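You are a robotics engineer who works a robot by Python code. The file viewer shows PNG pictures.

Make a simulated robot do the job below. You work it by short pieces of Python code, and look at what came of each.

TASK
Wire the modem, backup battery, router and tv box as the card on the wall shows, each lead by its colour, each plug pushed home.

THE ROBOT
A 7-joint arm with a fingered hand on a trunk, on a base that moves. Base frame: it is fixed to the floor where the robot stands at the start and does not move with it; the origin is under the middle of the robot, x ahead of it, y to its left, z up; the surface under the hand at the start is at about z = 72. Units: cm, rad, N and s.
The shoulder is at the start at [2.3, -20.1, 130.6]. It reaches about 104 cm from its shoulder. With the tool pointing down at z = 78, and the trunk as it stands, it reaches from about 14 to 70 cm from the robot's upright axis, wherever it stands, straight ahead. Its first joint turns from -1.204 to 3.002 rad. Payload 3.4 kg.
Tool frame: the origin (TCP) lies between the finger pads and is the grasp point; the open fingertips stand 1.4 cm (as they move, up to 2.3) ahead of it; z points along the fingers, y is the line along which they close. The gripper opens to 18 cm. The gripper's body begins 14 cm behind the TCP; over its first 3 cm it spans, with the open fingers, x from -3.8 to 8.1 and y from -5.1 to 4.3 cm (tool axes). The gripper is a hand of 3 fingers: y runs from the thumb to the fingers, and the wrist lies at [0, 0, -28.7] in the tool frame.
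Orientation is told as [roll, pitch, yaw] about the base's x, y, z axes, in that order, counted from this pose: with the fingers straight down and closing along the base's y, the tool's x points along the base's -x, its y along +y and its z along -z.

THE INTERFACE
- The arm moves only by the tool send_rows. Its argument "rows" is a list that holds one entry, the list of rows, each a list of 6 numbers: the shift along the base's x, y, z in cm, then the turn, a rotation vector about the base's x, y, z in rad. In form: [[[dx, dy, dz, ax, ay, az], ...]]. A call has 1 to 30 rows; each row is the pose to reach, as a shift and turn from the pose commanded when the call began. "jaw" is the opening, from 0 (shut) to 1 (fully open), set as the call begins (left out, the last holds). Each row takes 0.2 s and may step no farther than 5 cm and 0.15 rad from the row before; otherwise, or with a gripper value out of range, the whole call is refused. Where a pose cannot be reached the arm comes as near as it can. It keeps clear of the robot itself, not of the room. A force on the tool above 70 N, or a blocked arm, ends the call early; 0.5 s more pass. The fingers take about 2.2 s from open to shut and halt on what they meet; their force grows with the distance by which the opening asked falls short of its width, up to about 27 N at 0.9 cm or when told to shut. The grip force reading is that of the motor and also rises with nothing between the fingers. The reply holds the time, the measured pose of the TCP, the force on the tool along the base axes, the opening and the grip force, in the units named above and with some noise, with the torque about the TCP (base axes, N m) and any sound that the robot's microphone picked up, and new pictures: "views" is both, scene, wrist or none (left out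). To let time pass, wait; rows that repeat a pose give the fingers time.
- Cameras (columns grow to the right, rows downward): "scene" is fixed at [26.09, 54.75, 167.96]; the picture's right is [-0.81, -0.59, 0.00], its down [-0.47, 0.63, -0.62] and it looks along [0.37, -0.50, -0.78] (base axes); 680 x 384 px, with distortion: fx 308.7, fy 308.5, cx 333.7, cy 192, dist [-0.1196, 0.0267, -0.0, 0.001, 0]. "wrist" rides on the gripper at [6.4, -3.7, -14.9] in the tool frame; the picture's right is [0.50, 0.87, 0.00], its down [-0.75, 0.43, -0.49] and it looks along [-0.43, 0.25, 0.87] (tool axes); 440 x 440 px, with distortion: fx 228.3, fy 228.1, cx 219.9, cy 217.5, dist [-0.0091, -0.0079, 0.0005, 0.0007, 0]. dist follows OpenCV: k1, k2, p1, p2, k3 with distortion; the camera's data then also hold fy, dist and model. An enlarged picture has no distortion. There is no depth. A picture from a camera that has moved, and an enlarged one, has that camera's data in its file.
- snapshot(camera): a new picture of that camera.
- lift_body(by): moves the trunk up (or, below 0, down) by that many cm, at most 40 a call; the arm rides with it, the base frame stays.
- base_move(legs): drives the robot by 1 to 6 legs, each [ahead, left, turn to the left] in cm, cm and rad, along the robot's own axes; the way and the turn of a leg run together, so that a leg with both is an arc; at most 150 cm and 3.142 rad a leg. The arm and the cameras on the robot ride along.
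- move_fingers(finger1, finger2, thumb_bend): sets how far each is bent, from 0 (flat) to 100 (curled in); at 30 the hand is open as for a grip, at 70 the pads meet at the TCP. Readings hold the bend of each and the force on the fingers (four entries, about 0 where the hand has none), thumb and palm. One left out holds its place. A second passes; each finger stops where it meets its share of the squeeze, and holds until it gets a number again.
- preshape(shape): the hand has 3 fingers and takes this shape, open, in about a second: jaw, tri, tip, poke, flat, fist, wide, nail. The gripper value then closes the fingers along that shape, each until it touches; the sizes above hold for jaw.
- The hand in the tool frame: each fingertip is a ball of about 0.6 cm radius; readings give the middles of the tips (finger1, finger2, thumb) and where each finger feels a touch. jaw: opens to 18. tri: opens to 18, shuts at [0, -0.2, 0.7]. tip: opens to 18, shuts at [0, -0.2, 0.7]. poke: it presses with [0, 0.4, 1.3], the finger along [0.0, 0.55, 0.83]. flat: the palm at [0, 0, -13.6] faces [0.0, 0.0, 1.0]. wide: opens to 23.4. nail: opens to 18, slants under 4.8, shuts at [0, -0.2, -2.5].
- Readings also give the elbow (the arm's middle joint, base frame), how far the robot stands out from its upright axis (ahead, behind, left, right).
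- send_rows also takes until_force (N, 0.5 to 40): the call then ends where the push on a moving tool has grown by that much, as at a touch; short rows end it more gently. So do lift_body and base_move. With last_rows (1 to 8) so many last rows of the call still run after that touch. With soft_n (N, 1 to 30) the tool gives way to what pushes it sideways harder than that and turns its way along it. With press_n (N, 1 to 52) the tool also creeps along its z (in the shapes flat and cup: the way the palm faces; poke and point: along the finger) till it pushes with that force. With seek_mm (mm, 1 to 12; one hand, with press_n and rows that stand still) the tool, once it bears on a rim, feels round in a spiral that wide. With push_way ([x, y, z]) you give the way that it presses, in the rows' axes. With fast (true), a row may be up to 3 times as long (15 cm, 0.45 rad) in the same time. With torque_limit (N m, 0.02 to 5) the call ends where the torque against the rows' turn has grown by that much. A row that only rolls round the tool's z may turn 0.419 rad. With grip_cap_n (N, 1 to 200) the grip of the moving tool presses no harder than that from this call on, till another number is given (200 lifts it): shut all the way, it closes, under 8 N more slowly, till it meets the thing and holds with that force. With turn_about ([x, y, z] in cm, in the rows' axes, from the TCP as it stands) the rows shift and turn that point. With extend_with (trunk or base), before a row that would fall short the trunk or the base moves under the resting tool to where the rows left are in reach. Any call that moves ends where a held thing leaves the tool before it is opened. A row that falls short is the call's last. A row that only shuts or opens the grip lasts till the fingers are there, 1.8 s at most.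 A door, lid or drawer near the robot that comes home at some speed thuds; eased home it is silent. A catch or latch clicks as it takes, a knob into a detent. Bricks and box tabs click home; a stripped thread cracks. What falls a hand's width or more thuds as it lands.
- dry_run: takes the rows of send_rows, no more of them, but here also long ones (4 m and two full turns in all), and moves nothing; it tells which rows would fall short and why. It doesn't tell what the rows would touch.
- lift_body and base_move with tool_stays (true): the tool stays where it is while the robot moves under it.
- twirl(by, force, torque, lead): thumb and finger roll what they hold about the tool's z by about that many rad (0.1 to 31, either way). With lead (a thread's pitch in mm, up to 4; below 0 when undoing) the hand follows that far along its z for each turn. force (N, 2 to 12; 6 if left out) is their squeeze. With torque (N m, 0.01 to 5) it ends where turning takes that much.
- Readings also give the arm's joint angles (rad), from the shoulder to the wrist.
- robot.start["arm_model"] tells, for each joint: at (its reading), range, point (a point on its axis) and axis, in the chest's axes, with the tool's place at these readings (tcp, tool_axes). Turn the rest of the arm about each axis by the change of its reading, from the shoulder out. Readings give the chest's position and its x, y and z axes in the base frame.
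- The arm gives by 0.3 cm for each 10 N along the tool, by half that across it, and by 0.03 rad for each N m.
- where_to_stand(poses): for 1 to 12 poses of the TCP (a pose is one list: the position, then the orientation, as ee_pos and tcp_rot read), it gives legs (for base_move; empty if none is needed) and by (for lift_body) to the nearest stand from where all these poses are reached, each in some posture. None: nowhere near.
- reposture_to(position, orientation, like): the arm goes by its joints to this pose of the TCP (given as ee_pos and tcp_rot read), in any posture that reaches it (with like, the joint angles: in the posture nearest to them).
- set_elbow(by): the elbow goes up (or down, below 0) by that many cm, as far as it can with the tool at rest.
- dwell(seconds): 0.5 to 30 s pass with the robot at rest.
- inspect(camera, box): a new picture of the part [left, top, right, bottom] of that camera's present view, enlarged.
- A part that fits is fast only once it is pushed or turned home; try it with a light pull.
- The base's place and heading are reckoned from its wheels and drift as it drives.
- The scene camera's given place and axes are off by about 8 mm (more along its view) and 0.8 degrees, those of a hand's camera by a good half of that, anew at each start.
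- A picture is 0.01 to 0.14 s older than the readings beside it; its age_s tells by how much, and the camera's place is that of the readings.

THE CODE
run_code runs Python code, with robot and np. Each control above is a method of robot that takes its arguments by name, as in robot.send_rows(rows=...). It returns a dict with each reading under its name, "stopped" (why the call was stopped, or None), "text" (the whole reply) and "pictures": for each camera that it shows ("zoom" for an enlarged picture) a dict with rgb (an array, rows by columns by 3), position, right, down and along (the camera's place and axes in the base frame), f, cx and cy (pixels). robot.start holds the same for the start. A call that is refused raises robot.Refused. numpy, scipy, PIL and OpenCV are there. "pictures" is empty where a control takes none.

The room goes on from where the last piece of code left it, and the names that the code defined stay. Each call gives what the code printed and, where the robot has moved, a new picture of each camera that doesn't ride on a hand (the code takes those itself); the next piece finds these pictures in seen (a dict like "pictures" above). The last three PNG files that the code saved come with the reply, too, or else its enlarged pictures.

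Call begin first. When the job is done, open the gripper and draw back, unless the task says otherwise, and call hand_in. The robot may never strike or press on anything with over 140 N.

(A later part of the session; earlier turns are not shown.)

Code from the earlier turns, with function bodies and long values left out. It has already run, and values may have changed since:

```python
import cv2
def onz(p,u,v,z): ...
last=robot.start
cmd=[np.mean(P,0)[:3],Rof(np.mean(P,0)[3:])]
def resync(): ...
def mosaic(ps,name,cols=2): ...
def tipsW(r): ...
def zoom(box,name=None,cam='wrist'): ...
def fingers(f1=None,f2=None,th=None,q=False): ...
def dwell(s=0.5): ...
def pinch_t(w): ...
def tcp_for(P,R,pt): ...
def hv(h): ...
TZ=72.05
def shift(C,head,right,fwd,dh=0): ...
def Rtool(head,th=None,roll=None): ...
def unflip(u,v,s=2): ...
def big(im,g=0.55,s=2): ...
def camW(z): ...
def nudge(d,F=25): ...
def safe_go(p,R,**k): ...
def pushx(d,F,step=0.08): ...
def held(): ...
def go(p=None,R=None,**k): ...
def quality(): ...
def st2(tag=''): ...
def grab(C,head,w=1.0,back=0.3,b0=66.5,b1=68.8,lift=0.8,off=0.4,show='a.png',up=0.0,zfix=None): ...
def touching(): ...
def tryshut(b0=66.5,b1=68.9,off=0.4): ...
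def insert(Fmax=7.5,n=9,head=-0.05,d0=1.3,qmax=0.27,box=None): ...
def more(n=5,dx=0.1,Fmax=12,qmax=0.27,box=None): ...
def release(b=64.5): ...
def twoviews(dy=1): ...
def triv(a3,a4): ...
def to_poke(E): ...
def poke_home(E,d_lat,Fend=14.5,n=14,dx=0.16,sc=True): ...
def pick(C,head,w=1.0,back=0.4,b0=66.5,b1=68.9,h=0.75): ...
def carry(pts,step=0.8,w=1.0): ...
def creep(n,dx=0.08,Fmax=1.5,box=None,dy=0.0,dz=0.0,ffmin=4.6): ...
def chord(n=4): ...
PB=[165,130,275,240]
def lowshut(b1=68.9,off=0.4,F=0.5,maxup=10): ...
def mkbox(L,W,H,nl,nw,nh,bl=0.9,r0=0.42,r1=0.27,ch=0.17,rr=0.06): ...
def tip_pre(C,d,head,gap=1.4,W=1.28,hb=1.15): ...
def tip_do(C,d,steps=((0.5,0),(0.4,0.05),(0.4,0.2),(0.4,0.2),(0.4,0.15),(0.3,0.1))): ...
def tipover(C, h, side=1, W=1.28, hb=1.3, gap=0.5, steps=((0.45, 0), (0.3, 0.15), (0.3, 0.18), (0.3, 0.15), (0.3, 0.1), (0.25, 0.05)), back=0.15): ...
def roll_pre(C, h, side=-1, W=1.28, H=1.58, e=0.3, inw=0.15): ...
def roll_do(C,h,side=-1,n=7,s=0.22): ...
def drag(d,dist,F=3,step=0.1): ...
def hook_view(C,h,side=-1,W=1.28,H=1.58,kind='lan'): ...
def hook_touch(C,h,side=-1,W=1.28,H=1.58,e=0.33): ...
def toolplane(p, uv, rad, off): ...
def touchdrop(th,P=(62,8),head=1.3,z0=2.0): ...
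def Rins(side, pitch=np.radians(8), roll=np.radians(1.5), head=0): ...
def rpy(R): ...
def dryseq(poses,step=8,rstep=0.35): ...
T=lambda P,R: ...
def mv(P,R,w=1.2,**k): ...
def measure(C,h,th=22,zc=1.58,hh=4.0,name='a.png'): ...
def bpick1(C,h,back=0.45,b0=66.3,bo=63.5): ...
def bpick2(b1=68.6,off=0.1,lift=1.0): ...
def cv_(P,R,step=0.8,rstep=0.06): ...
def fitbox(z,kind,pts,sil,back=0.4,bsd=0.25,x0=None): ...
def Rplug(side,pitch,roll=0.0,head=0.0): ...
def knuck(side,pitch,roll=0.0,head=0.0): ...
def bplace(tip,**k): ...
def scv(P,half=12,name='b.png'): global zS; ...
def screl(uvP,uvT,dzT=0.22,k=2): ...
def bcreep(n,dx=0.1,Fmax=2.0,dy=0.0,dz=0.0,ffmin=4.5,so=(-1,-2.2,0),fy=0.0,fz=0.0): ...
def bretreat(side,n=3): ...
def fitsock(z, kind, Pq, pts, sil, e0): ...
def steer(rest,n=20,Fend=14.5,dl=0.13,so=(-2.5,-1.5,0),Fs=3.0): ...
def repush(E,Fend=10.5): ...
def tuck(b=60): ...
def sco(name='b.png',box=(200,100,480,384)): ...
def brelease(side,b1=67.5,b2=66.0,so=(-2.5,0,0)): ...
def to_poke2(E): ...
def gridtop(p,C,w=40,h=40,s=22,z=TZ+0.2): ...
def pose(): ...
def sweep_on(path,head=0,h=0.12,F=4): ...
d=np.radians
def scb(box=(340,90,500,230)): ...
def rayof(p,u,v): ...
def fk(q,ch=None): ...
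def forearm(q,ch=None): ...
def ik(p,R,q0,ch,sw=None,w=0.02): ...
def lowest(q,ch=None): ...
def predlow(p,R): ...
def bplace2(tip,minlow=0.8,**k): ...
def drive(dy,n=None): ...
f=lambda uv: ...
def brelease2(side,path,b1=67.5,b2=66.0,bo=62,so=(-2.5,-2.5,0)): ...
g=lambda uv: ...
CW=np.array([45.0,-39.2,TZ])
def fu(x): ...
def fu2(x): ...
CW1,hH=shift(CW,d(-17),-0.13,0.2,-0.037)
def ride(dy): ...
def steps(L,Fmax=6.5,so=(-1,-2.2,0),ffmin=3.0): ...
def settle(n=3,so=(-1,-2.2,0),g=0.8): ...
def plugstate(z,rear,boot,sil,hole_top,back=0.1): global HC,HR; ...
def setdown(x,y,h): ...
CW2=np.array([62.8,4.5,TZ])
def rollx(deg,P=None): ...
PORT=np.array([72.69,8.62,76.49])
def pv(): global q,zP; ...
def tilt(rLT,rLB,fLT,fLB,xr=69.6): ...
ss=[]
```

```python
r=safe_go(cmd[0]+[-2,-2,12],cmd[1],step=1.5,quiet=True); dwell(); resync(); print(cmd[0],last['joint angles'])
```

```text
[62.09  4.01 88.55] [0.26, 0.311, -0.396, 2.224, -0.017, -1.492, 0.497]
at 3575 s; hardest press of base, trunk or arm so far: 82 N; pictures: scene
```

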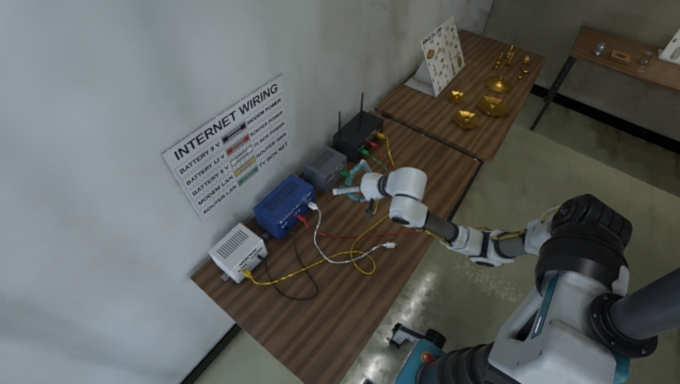

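```python
zt=zoom([280,165,440,300],cam='scene')
im=gridtop(zt,[53,8],44,44,20)
s=scv([40.5,2.1,72.8],9,None)
mosaic([im,cv2.resize(s,(880,880))],'a.png'); print(CW1,CW2,CW)
```

```text
[ 45.23 -39.13  72.05] [62.8   4.5  72.05] [ 45.   -39.2   72.05]
at 3575 s; hardest press of base, trunk or arm so far: 82 N; pictures: a.png
```

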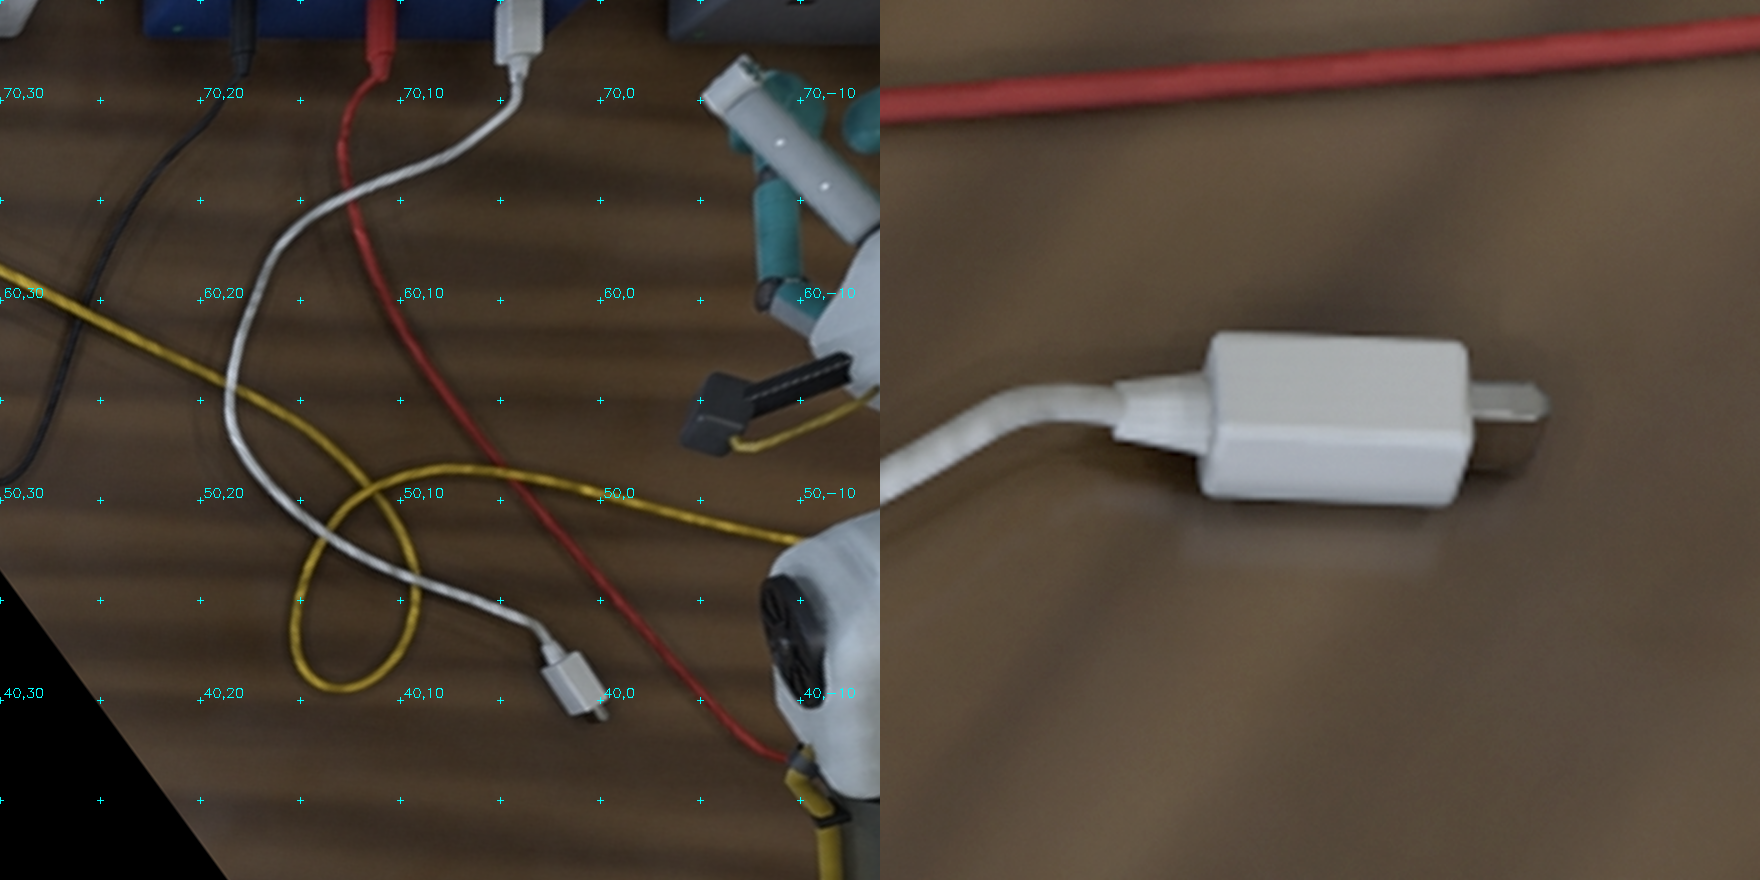

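```python
CW1=np.array([40.3,3.9,TZ]); h1=d(-146)
q0=np.array(last['joint angles']); ch0=(np.array(last['chest position']),np.array(last['chest axes']))
for dy in (0,15,30):
  ch=(ch0[0]+[0,dy,0],ch0[1])
  for th in (25,35,51):
    qq=q0.copy(); out=[]
    for k in np.linspace(0,1,7):
        P=np.array([62,-4,80])*(1-k)+(CW1+[0,0,1+8*(1-k)])*k; R=Rtool(h1*k,d(th))
        qq,e=ik(tcp_for(P,R,pinch_t(1.2)),R,qq,ch); out.append(round(float(e),2))
    print(dy,th,out,qq.round(2),lowest(qq,ch))
print(robot.start['arm_model'] if False else [j['range'] for j in robot.start['arm_model']['joints']] if 'joints' in robot.start['arm_model'] else robot.start['arm_model'].keys())
```

```text
0 25 [0.0, 0.0, 0.0, 0.0, 0.0, 0.0, 0.0] [ 0.96  0.73 -1.28  1.99  1.31 -1.96  2.73] 22.1
0 35 [0.0, 0.0, 0.0, 0.0, 0.0, 2.44, 5.63] [ 0.4  -0.4   0.17  1.4  -0.93 -2.01  1.23] 12.5
0 51 [0.0, 0.0, 0.0, 0.0, 0.0, 3.03, 4.95] [ 1.04 -0.4   1.28  0.38 -1.75 -2.01  1.59] 6.9
15 25 [0.0, 0.0, 0.0, 0.0, 0.0, 0.0, 0.0] [ 0.71  0.94 -0.97  1.96  1.16 -2.    2.38] 22.8
15 35 [0.0, 0.0, 0.0, 0.0, 0.0, 0.0, 0.0] [ 0.59 -0.37  0.54  1.44 -1.14 -2.01  0.87] 16.9
15 51 [0.0, 0.0, 0.0, 0.0, 0.0, 0.0, 0.0] [ 0.67 -0.36  0.61  1.13 -1.37 -2.01  1.  ] 10.4
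30 25 [0.0, 0.0, 0.0, 0.0, 0.0, 0.0, 0.0] [ 0.6  -0.04  0.59  1.46 -0.79 -2.01  0.71] 20.4
30 35 [0.0, 0.0, 0.0, 0.0, 0.0, 0.0, 0.0] [ 0.62 -0.03  0.53  1.31 -0.9  -2.01  0.79] 16.8
30 51 [0.0, 0.0, 0.0, 0.0, 0.0, 0.0, 0.0] [ 0.67 -0.02  0.48  1.02 -1.08 -2.01  0.92] 10.2
dict_keys(['at', 'range', 'point', 'axis', 'slides', 'tcp', 'tool_axes'])
at 3575 s; hardest press of base, trunk or arm so far: 82 N; pictures: none, as the robot has not moved
```

```python
tuck(60)
for th in (15,20,25):
    ps=[]
    for k in np.linspace(0,1,4):
        P=np.array([58,-2,86])*(1-k)+(CW1+[0,0,6])*k; R=Rtool(h1*k,d(th)); ps.append((tcp_for(P,R,pinch_t(1.2)),R))
    ps.append((tcp_for(CW1+[0,0,0.8],R,pinch_t(1.2)),R))
    print(th); dryseq(ps)
```

```text
[[2.46, 1.38, 0.72], [-1.39, 0.73, -4.56], [-0.03, -2.95, 0.69]]
15
14 rows: every row is in reach

20
14 rows: every row is in reach

25
14 rows: every row is in reach
at 3580 s; hardest press of base, trunk or arm so far: 82 N; pictures: scene
```

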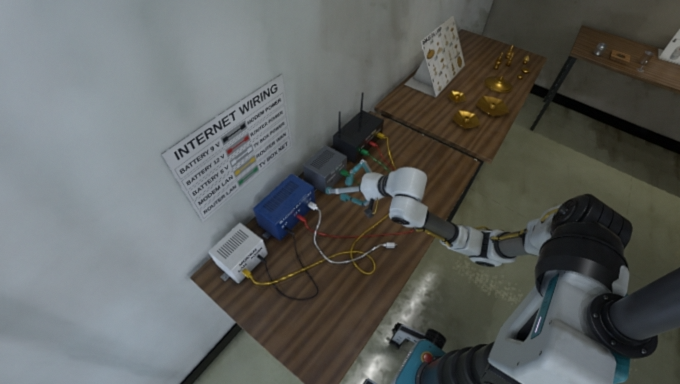

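```python
TH=d(22)
for k in np.linspace(0,1,4):
    P=np.array([58,-2,86])*(1-k)+(CW1+[0,0,8])*k; R=Rtool(h1*k)
    r=mv(P,R,until_force=8)
    if r is None or r['stopped']: print('halt',r and r['stopped']); break
    print(last['joint angles'],last['elbow'],lowest(last['joint angles']))
else:
    dwell(); resync(); zM=measure(CW1,h1,th=22)
```

```text
[0.597, 0.712, -0.534, 2.157, 0.71, -1.819, -0.276] [20.93, -19.78, 96.11] 35.5
[0.908, 0.803, -1.093, 2.236, 0.771, -1.974, 0.939] [25.49, -21.72, 102.73] 32.7
[1.246, 0.764, -1.464, 2.173, 1.218, -1.984, 2.026] [30.79, -20.33, 110.04] 33.2
[1.449, 0.805, -1.684, 2.129, 1.592, -1.724, 2.841] [31.51, -21.56, 115.16] 29.9
at 3596 s; hardest press of base, trunk or arm so far: 82 N; pictures: scene, a.png
```

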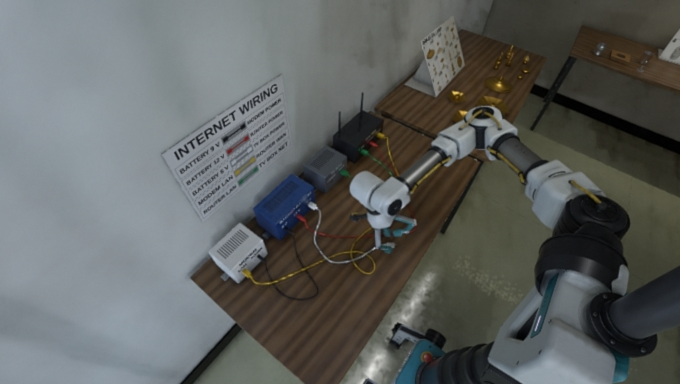

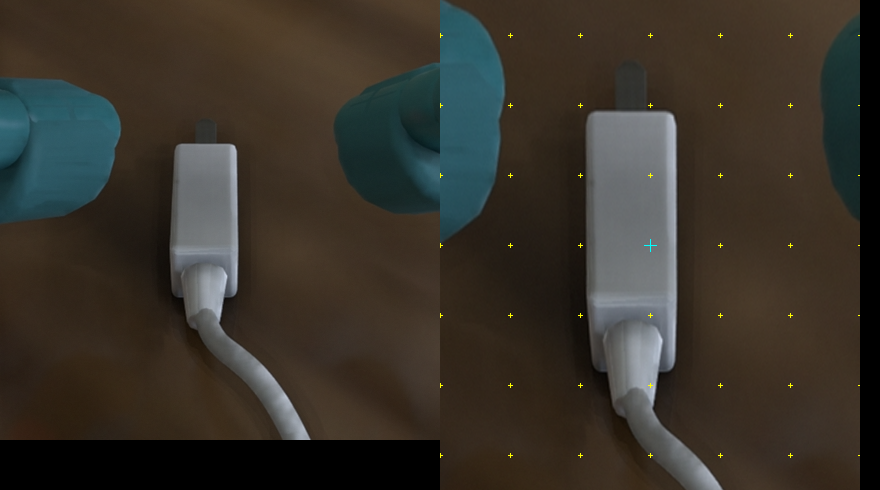

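```python
CW1,h1=shift(CW1,h1,-0.26,0.54); print(CW1)
bpick1(CW1,h1,back=0.3,bo=64); print(last['joint angles'])
```

```text
[40.    3.38 72.05]
down z 74.63 F [-0.11, 0.09, 0.16] ff 0.1 0.0 tipz [73.65 73.63] q None tips [1.65, 0.95, 0.66] [-0.01, -1.97, 0.7]
near z 74.64 F [-0.13, 0.14, -0.13] ff 0.1 0.1 tipz [73.68 73.75] q None tips [1.25, 0.77, 0.75] [-0.06, -1.58, 0.67]
[1.344, 0.785, -1.733, 2.059, 1.463, -1.641, 2.805]
at 3602 s; hardest press of base, trunk or arm so far: 82 N; pictures: scene, a.png
```

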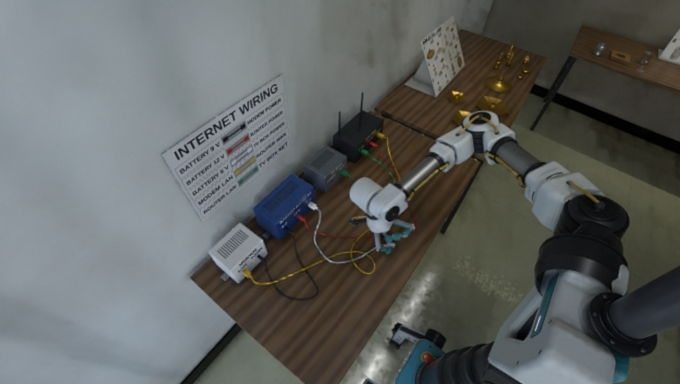

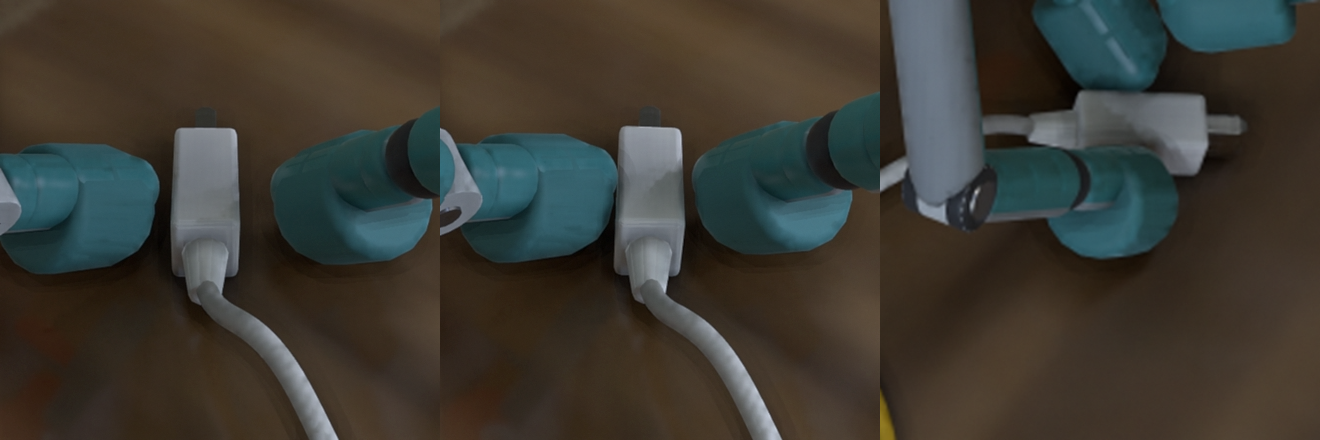

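```python
a,l=hv(h1); go(cmd[0]+0.1*l,quiet=True); dwell()
bpick2(b1=68.55)
```

```text
touch z 73.94 F [-0.19, 0.41, 0.91] ff 0.0 1.9 tipz [72.98 72.99] q None tips [1.25, 0.77, 0.75] [-0.07, -1.5, 0.76]
[None, None, [0.38, -1.68, 1.48]]
STOP stopped in row 1: the held thing left the tool; the commanded pose is now the measured one
free 5 z 73.88 F [0.25, -0.06, 0.36] ff 0.0 0.1 tipz [72.94 72.92] q None tips [1.41, 0.78, 0.68] [-0.02, -1.5, 0.74]
shut z 73.88 F [-0.16, 0.32, -0.39] ff 7.5 7.5 tipz [72.9  72.97] q 0.04 tips [0.88, 0.61, 0.88] [-0.06, -1.28, 0.74]
chord 1.35 skew 0.08 touch z 0.81 0.81 ff 7.5 7.5
chord 1.38 skew 0.09 touch z 0.80 0.79 ff 7.5 7.5
at 3629 s; hardest press of base, trunk or arm so far: 82 N; pictures: scene, a.png
```

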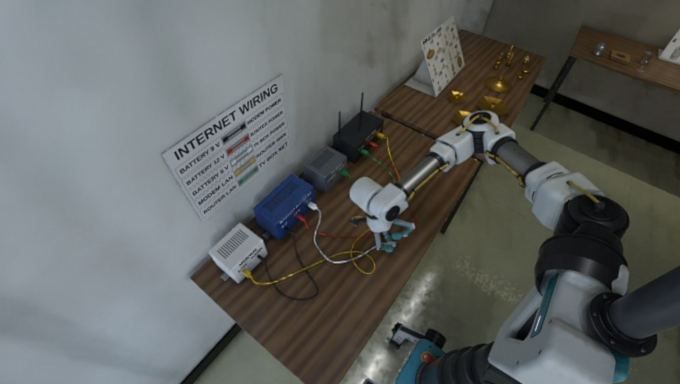

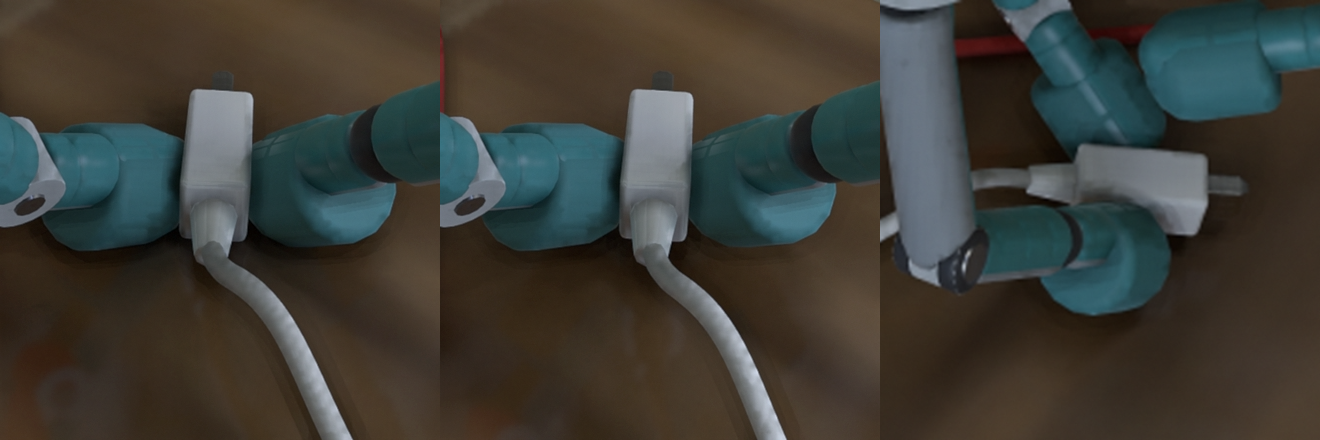

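```python
way=[([40.5,3.0,76.5],-146),([42.5,0,77],-118),([46,-3.5,77],-88),([51,-5.5,77],-55),([56,-5,77],-25),([61,-3,76.5],0)]
ps=[(tcp_for(np.array(P,float),Rtool(d(h)),pinch_t(1.2)),Rtool(d(h))) for P,h in way]; dryseq(ps)
for P,h in way:
    if not cv_(np.array(P,float),Rtool(d(h)),step=0.8,rstep=0.07): break
    print(P,h,last['joint angles'],last['finger forces'][0],last['force'])
dwell(); st2()
z=zoom(PB); mosaic([big(z['rgb'],0.8),gridtop(zoom([280,150,440,285],cam='scene'),[55,2],44,44,20)],'a.png')
```

```text
11 rows: every row is in reach

[40.5, 3.0, 76.5] -146 [1.375, 0.815, -1.702, 2.098, 1.499, -1.682, 2.81] 7.6 [1.2, 1.0, -0.6]
[42.5, 0, 77] -118 [1.419, 0.827, -1.784, 2.152, 1.344, -1.719, 2.382] 7.5 [-0.6, -0.2, 0.0]
[46, -3.5, 77] -88 [1.443, 0.899, -1.862, 2.196, 1.115, -1.669, 1.861] 7.5 [0.4, -0.8, -0.2]
[51, -5.5, 77] -55 [1.508, 0.984, -1.974, 2.199, 0.902, -1.464, 1.272] 7.5 [0.0, -0.4, 0.2]
[56, -5, 77] -25 [1.539, 1.033, -2.016, 2.133, 0.819, -1.208, 0.723] 7.6 [0.9, 0.2, -0.1]
[61, -3, 76.5] 0 [1.571, 0.997, -2.039, 1.99, 0.904, -0.962, 0.22] 7.5 [0.1, 0.8, -0.4]
 z 77.33 F [0.14, -0.06, -0.33] ff 7.5 7.4 tipz [76.41 76.42] q 0.06 tips [0.86, 0.62, 0.82] [-0.06, -1.28, 0.74]
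at 3644 s; hardest press of base, trunk or arm so far: 82 N; pictures: scene, a.png
```

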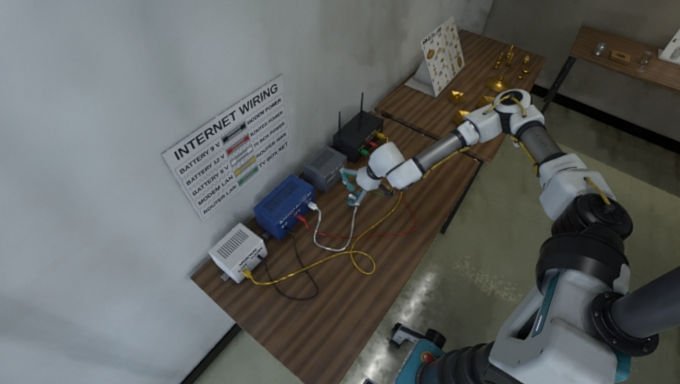

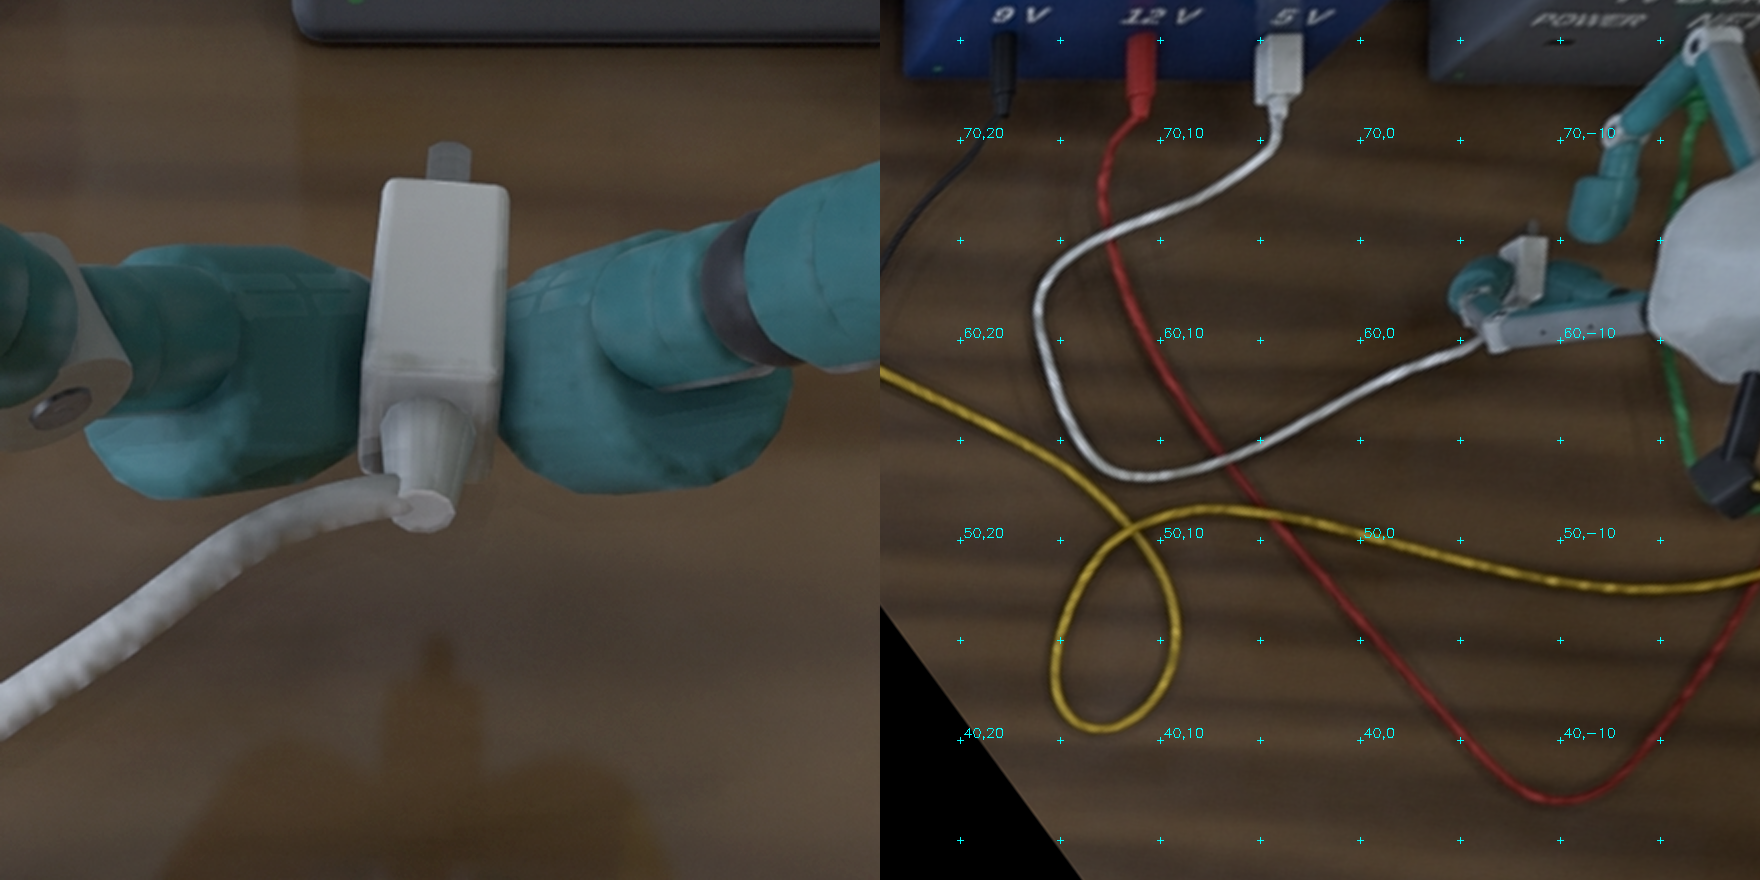

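```python
for P,h in [([57,-7.5,75.5],-10),([55,-8.5,75],-10),([58,-6,74.5],0),([61,-3,74.5],0)]:
    if not cv_(np.array(P,float),Rtool(d(h)),step=0.7,rstep=0.07): break
dwell(); st2()
z=zoom(PB); mosaic([big(z['rgb'],0.8),gridtop(zoom([280,150,440,285],cam='scene'),[55,2],44,44,20)],'a.png')
```

```text
z 75.26 F [0.24, -0.28, 0.08] ff 7.5 7.5 tipz [74.34 74.35] q 0.03 tips [0.86, 0.62, 0.82] [-0.06, -1.28, 0.74]
at 3653 s; hardest press of base, trunk or arm so far: 82 N; pictures: scene, a.png
```

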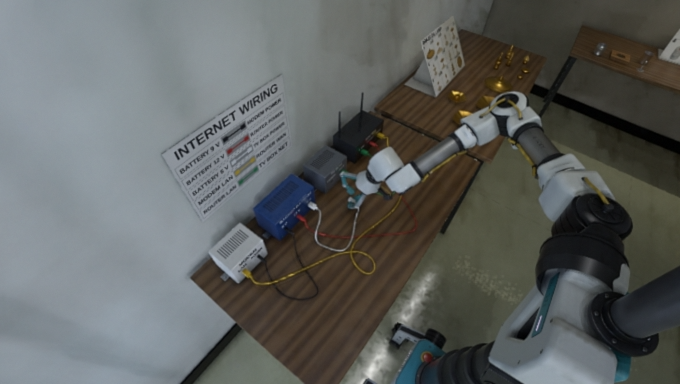

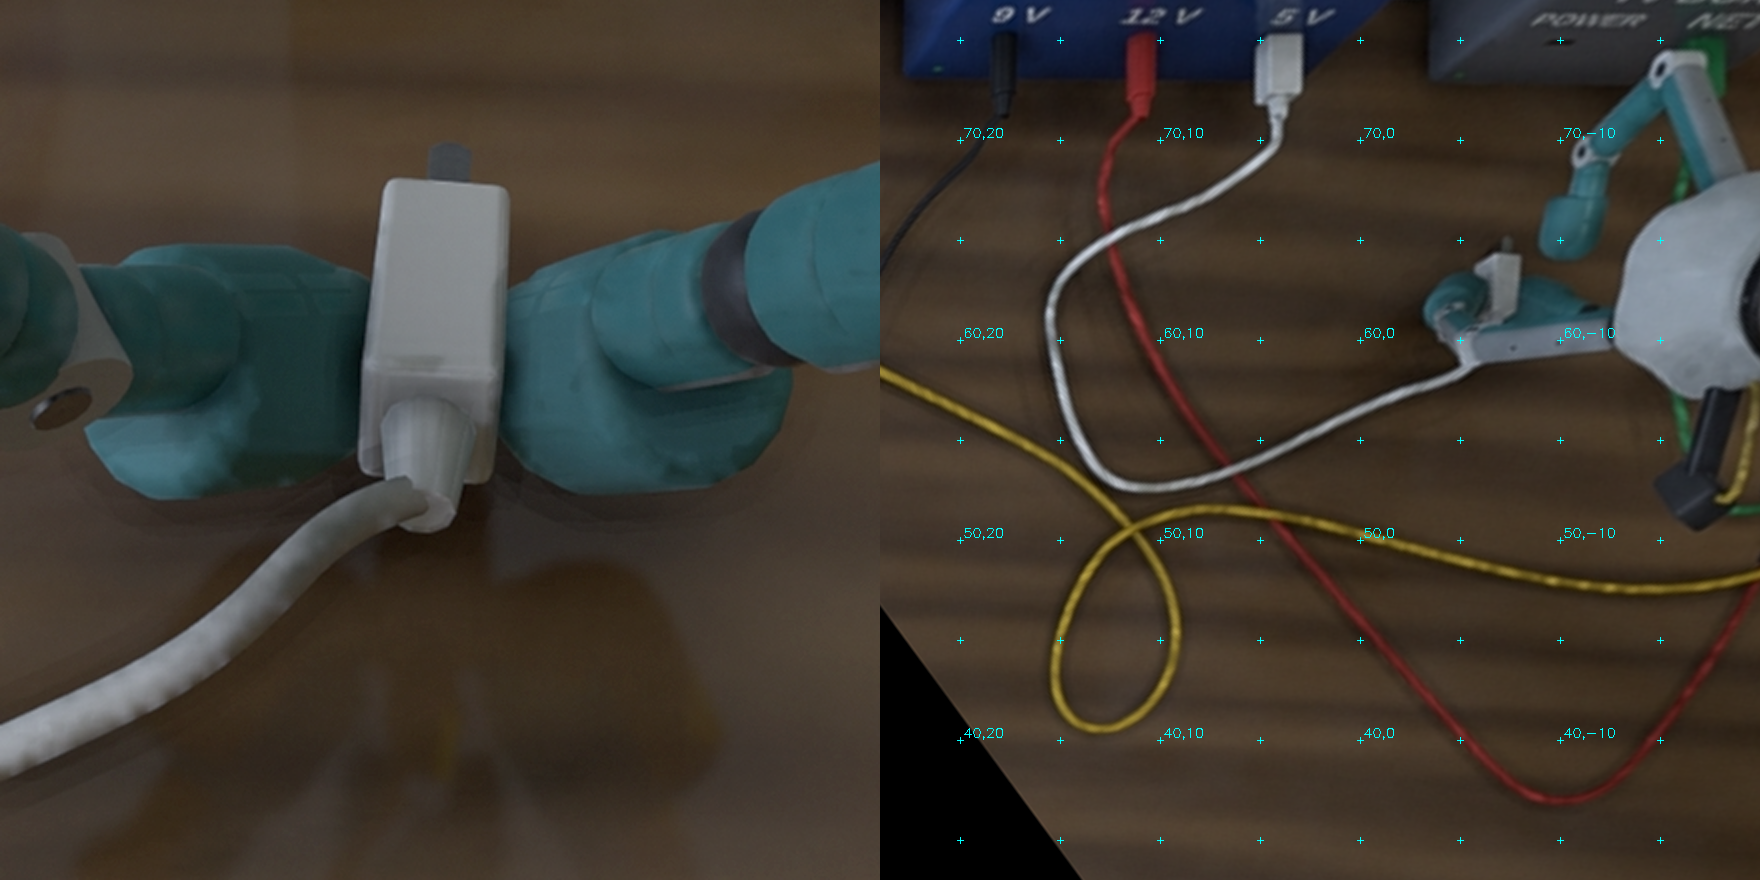

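```python
cv_(np.array([61.5,-2.5,73.6]),Rtool(0),step=0.3); dwell(); st2()
for i in range(10):
    if tipsW(last)[[0,2],2].min()<73.15 or last['mean force'][2]>0.8: break
    go(cmd[0]-[0,0,0.07],quiet=True); dwell()
st2('low')
fingers(66.2,None,66.3); dwell(); st2('open')
z=zoom(PB); mosaic([big(z['rgb'],0.8),cv2.resize(scv(cmd[0]+[0,-2.2,-1],8,None),(880,880))],'a.png')
```

```text
z 74.3 F [-0.13, -0.33, -0.75] ff 7.5 7.6 tipz [73.38 73.39] q -0.0 tips [0.86, 0.62, 0.82] [-0.06, -1.28, 0.74]
low z 73.95 F [-0.19, -0.15, -0.36] ff 7.5 7.4 tipz [73.03 73.04] q -0.01 tips [0.86, 0.62, 0.82] [-0.06, -1.28, 0.74]
tips [[1.3, 0.81, 0.72], [-1.39, 0.73, -4.56], [0.0, -1.56, 0.62]] bend [66.0, 74.0, 66.0] ff [0.0, 0.0, 0.0, 0.0, 0.0, 0.0] F [0.4, 0.2, 0.6] None
open z 73.91 F [0.25, -0.38, -0.05] ff 0.0 0.1 tipz [72.98 73.04] q None tips [1.3, 0.81, 0.72] [0.0, -1.56, 0.62]
at 3662 s; hardest press of base, trunk or arm so far: 82 N; pictures: scene, a.png
```

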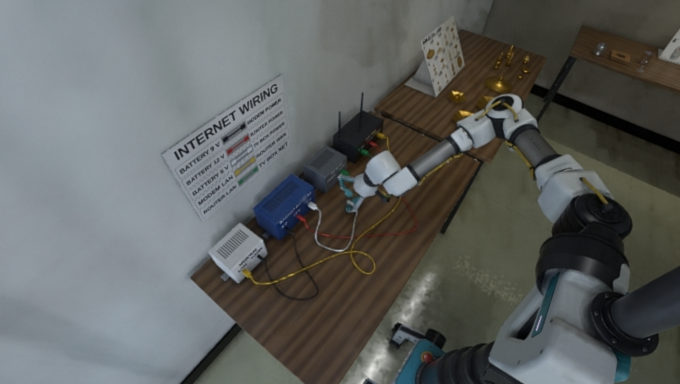

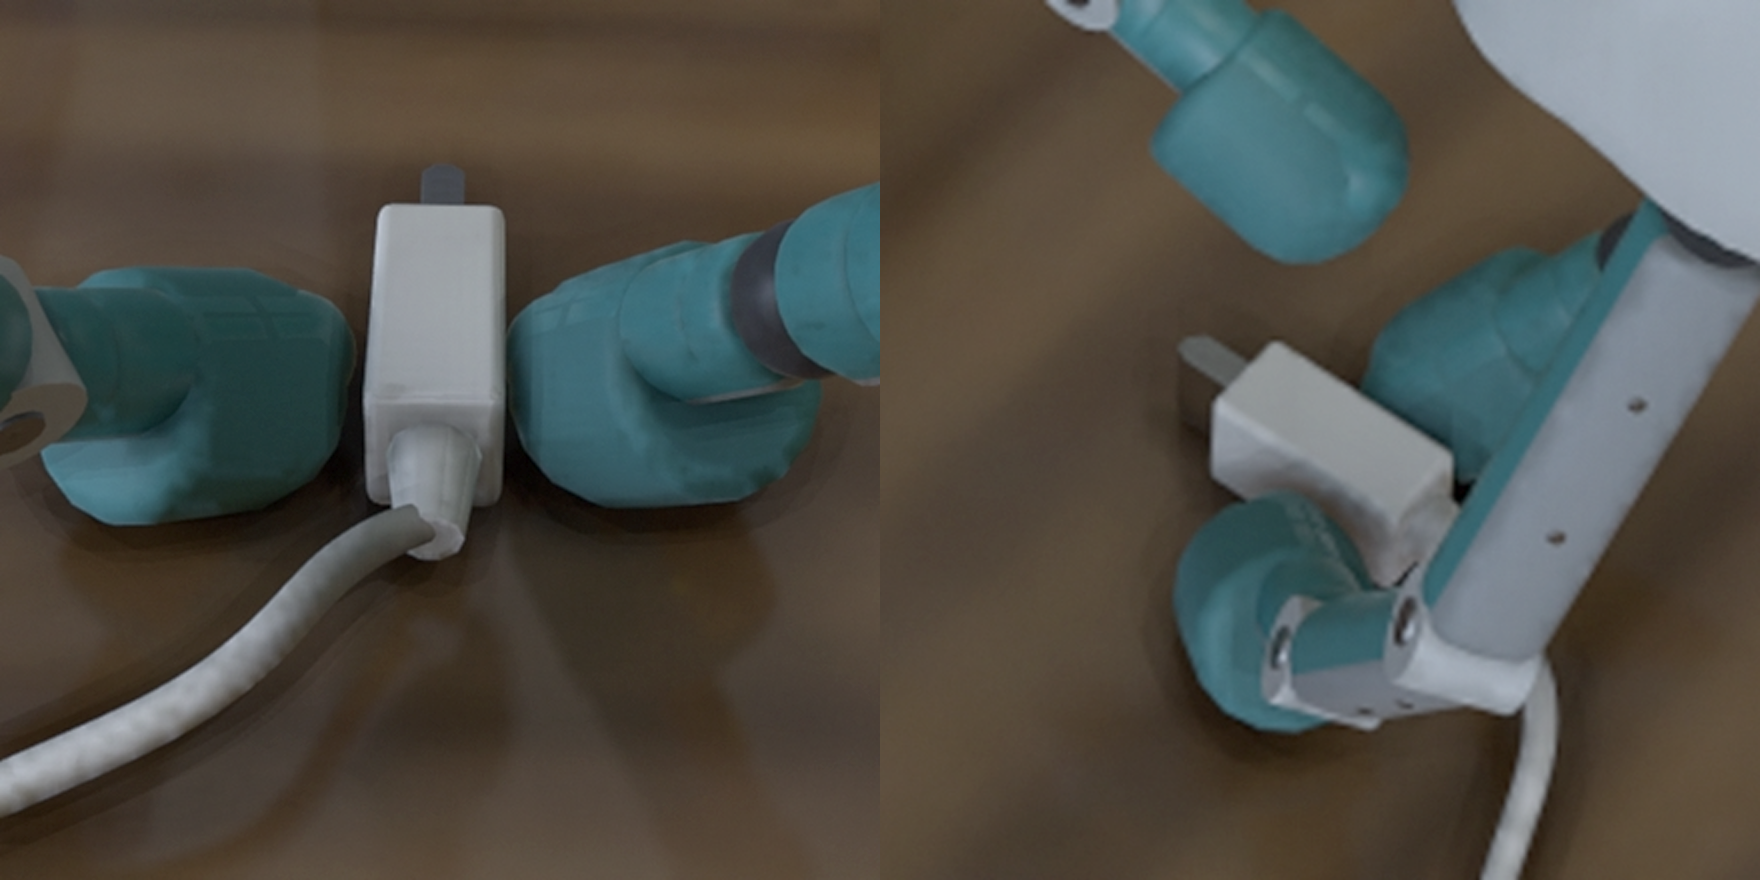

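```python
resync(); go(cmd[0]+[0.25,0,0.68],step=0.2,quiet=True); dwell(); fingers(60,None,None); dwell(); st2()
ims=[]
for i in range(6):
    go(cmd[0]+[0,0.25,0.02],step=0.1,quiet=True,until_force=3); dwell(); print(last['mean force'],last['finger forces'][4]); ims.append(big(zoom(PB)['rgb'],0.8,1))
mosaic(ims,'a.png',3)
```

```text
tips [[2.52, 1.58, 0.71], [-1.39, 0.73, -4.56], [0.0, -1.56, 0.62]] bend [60.0, 74.0, 66.0] ff [0.1, 0.0, 0.0, 0.1, 0.0, 0.1] F [0.8, 0.2, -0.3] None
 z 74.75 F [-0.39, -0.04, -0.27] ff 0.1 0.0 tipz [73.59 73.88] q None tips [2.52, 1.58, 0.71] [0.0, -1.56, 0.62]
[0.41, -0.3, -0.54] 0.1
[-0.31, -0.33, -0.08] 0.0
[-0.06, -0.01, 0.28] 0.1
[-0.16, 0.08, -0.28] 0.1
[0.1, -0.34, 0.34] 0.1
[-0.3, -0.38, 0.18] 0.0
at 3674 s; hardest press of base, trunk or arm so far: 82 N; pictures: scene, a.png
```

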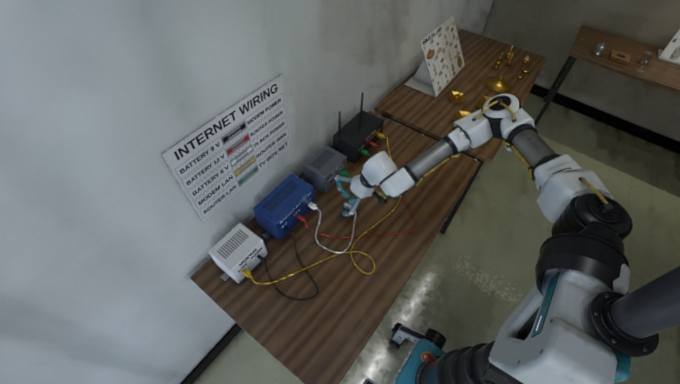

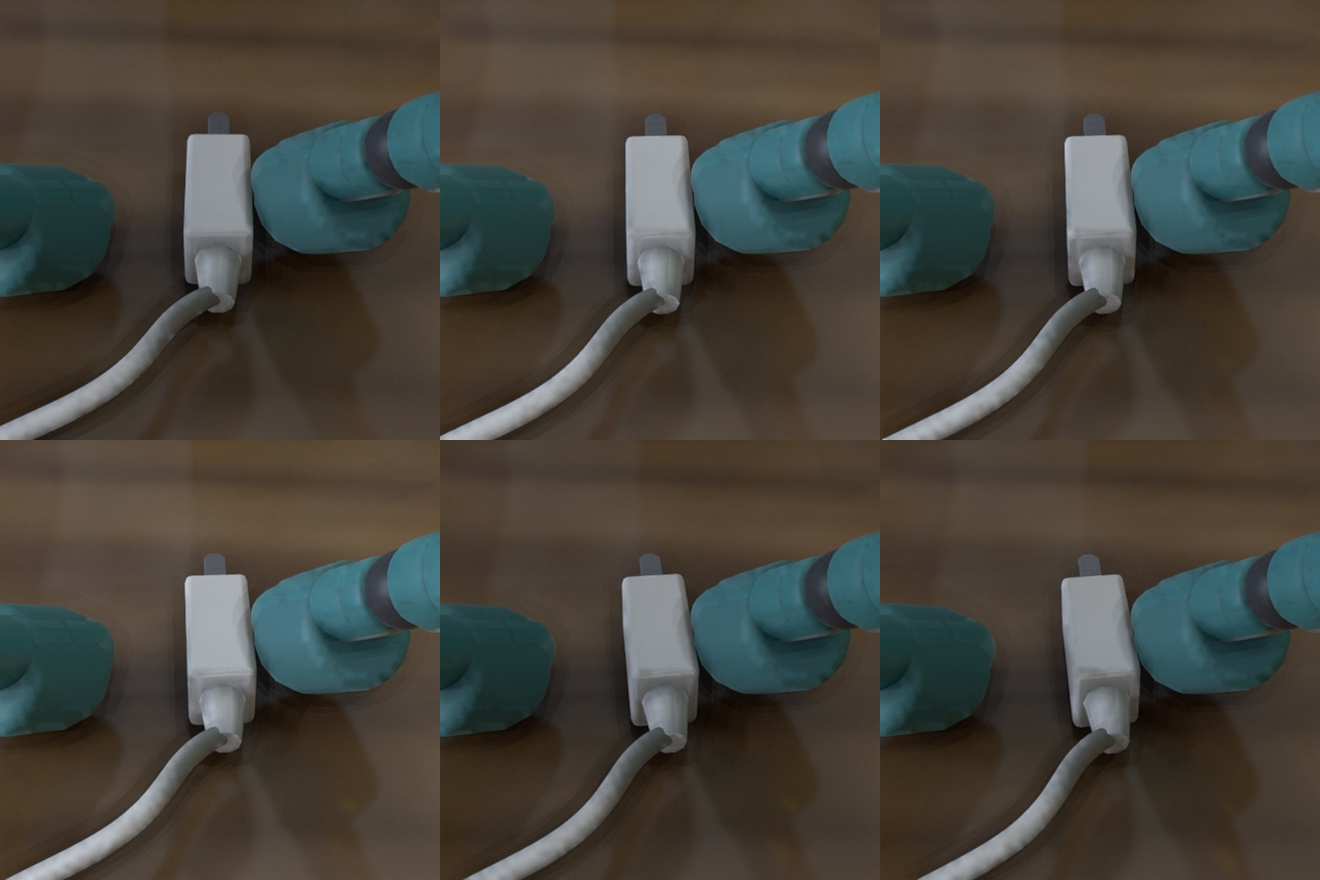

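```python
go(cmd[0]+[0,-0.25,0],step=0.1,quiet=True); fingers(62,None,None,q=True); dwell()
tz=tipsW(last)[2,2]; go(cmd[0]+[0,0,73.35-tz],step=0.15,quiet=True,until_force=3); dwell(); st2()
ims=[big(zoom(PB)['rgb'],0.8,1)]
for dd in [[0,0.25,0.0],[0,0.2,0.2],[0,0.25,0.2],[0,0.28,0.14],[0,0.3,0.1]]:
    go(cmd[0]+dd,step=0.1,quiet=True,until_force=3); dwell(); print(last['mean force'],last['finger forces'][4],tipsW(last)[2]); ims.append(big(zoom(PB)['rgb'],0.8,1))
mosaic(ims,'a.png',3)
```

```text
z 74.21 F [0.27, -0.36, 0.15] ff 0.1 0.1 tipz [73.13 73.34] q None tips [2.05, 1.2, 0.71] [0.0, -1.56, 0.62]
[-0.03, 0.2, -0.07] 0.1 [61.63 -2.47 73.41]
[0.1, -0.11, -0.48] 0.0 [61.55 -2.31 73.57]
[-0.2, -0.35, 0.1] 0.0 [61.56 -2.01 73.77]
[-0.3, -0.42, -0.37] 0.1 [61.46 -1.6  73.88]
[0.12, -0.3, -0.03] 0.1 [61.48 -1.5  74.18]
at 3687 s; hardest press of base, trunk or arm so far: 82 N; pictures: scene, a.png
```

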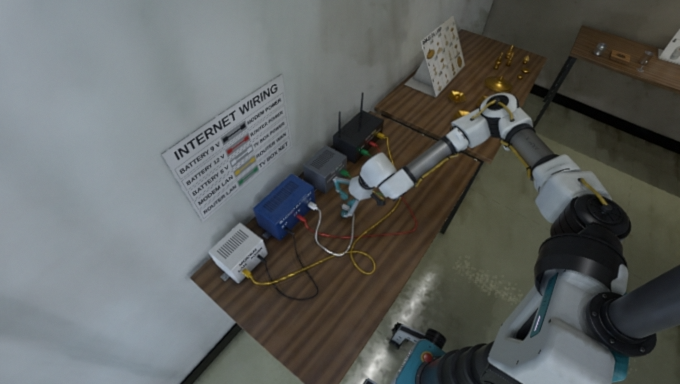

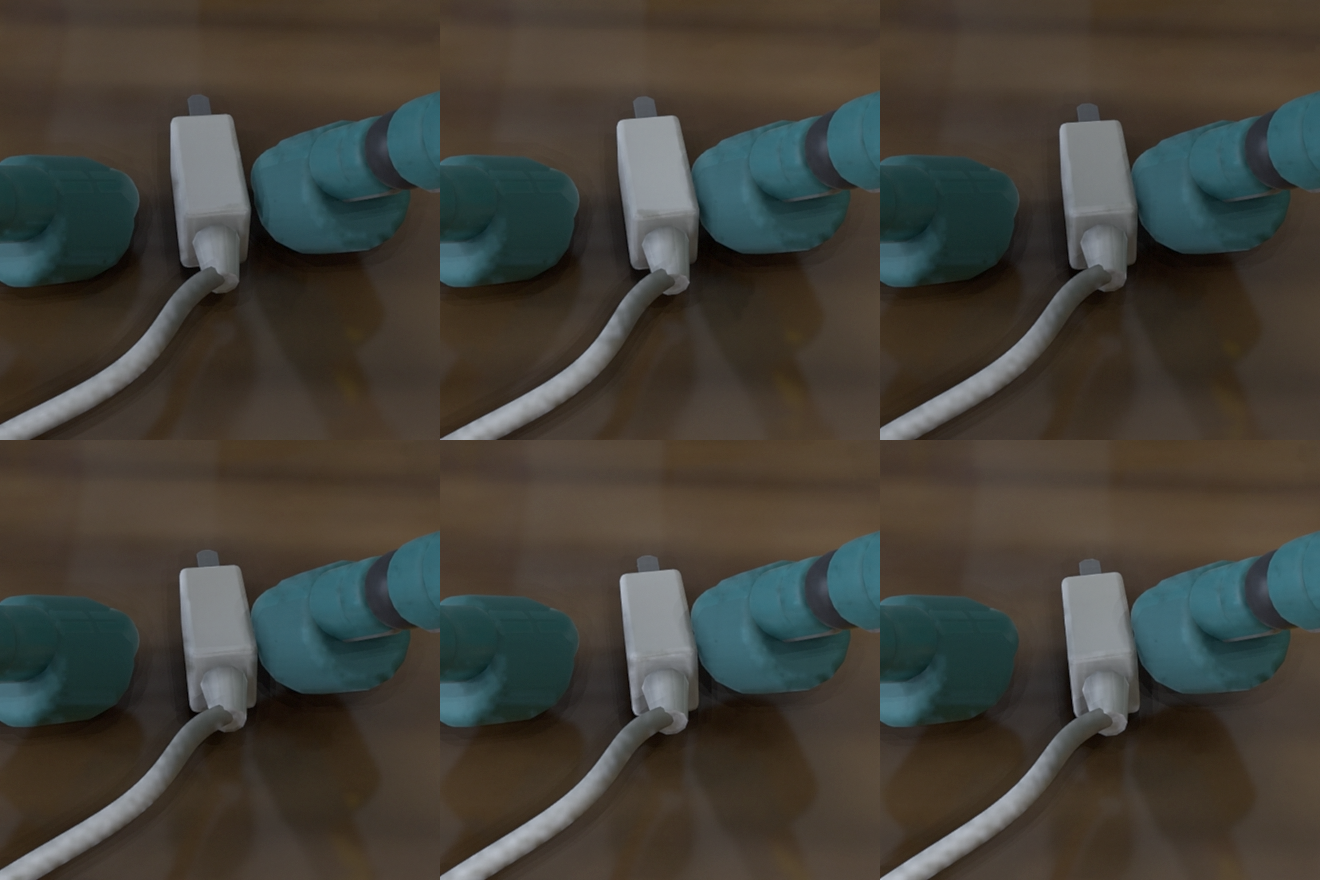

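```python
z=zoom(PB); q=camW(z)
cs=np.array([onz(q,*unflip(u-880,v-440,1),TZ+1.58) for u,v in [(1062,577),(1120,573),(1137,657),(1070,660)]]); print(cs); Ct=cs.mean(0)
lowp=np.array([0.38,-1.72,1.40]); print('low point',cmd[0]+cmd[1]@lowp,tipsW(last)[2],Ct)
go(cmd[0]+[0,-0.15,1.0],step=0.2,quiet=True); dwell()
tgt=Ct+[0,0.15,0.35]; go(tgt-cmd[1]@lowp,step=0.2,quiet=True,until_force=3); dwell()
for i in range(14):
    go(cmd[0]-[0,0,0.06],quiet=True); dwell()
    if last['finger forces'][4]>1.0: break
st2('press'); print(last.get('touch'))
t=last.get('touch')
if t and t[-1] is not None: print(cmd[0]+cmd[1]@np.array(t[-1]))
z=zoom(PB); mosaic([big(z['rgb'],0.8),cv2.resize(scv(Ct+[0,-2.2,0],8,None),(880,880))],'a.png')
```

```text
[[63.23  0.57 73.63]
 [63.34 -0.64 73.63]
 [60.96 -0.89 73.63]
 [60.9   0.37 73.63]]
low point [61.38 -1.32 73.09] [61.48 -1.5  74.18] [62.11 -0.15 73.63]
press z 75.28 F [-0.36, -0.23, 1.69] ff 0.0 1.8 tipz [74.19 74.38] q None tips [2.05, 1.2, 0.71] [-0.03, -1.51, 0.67]
[None, None, [0.41, -1.61, 1.4]]
[62.14  0.11 73.45]
at 3700 s; hardest press of base, trunk or arm so far: 82 N; pictures: scene, a.png
```

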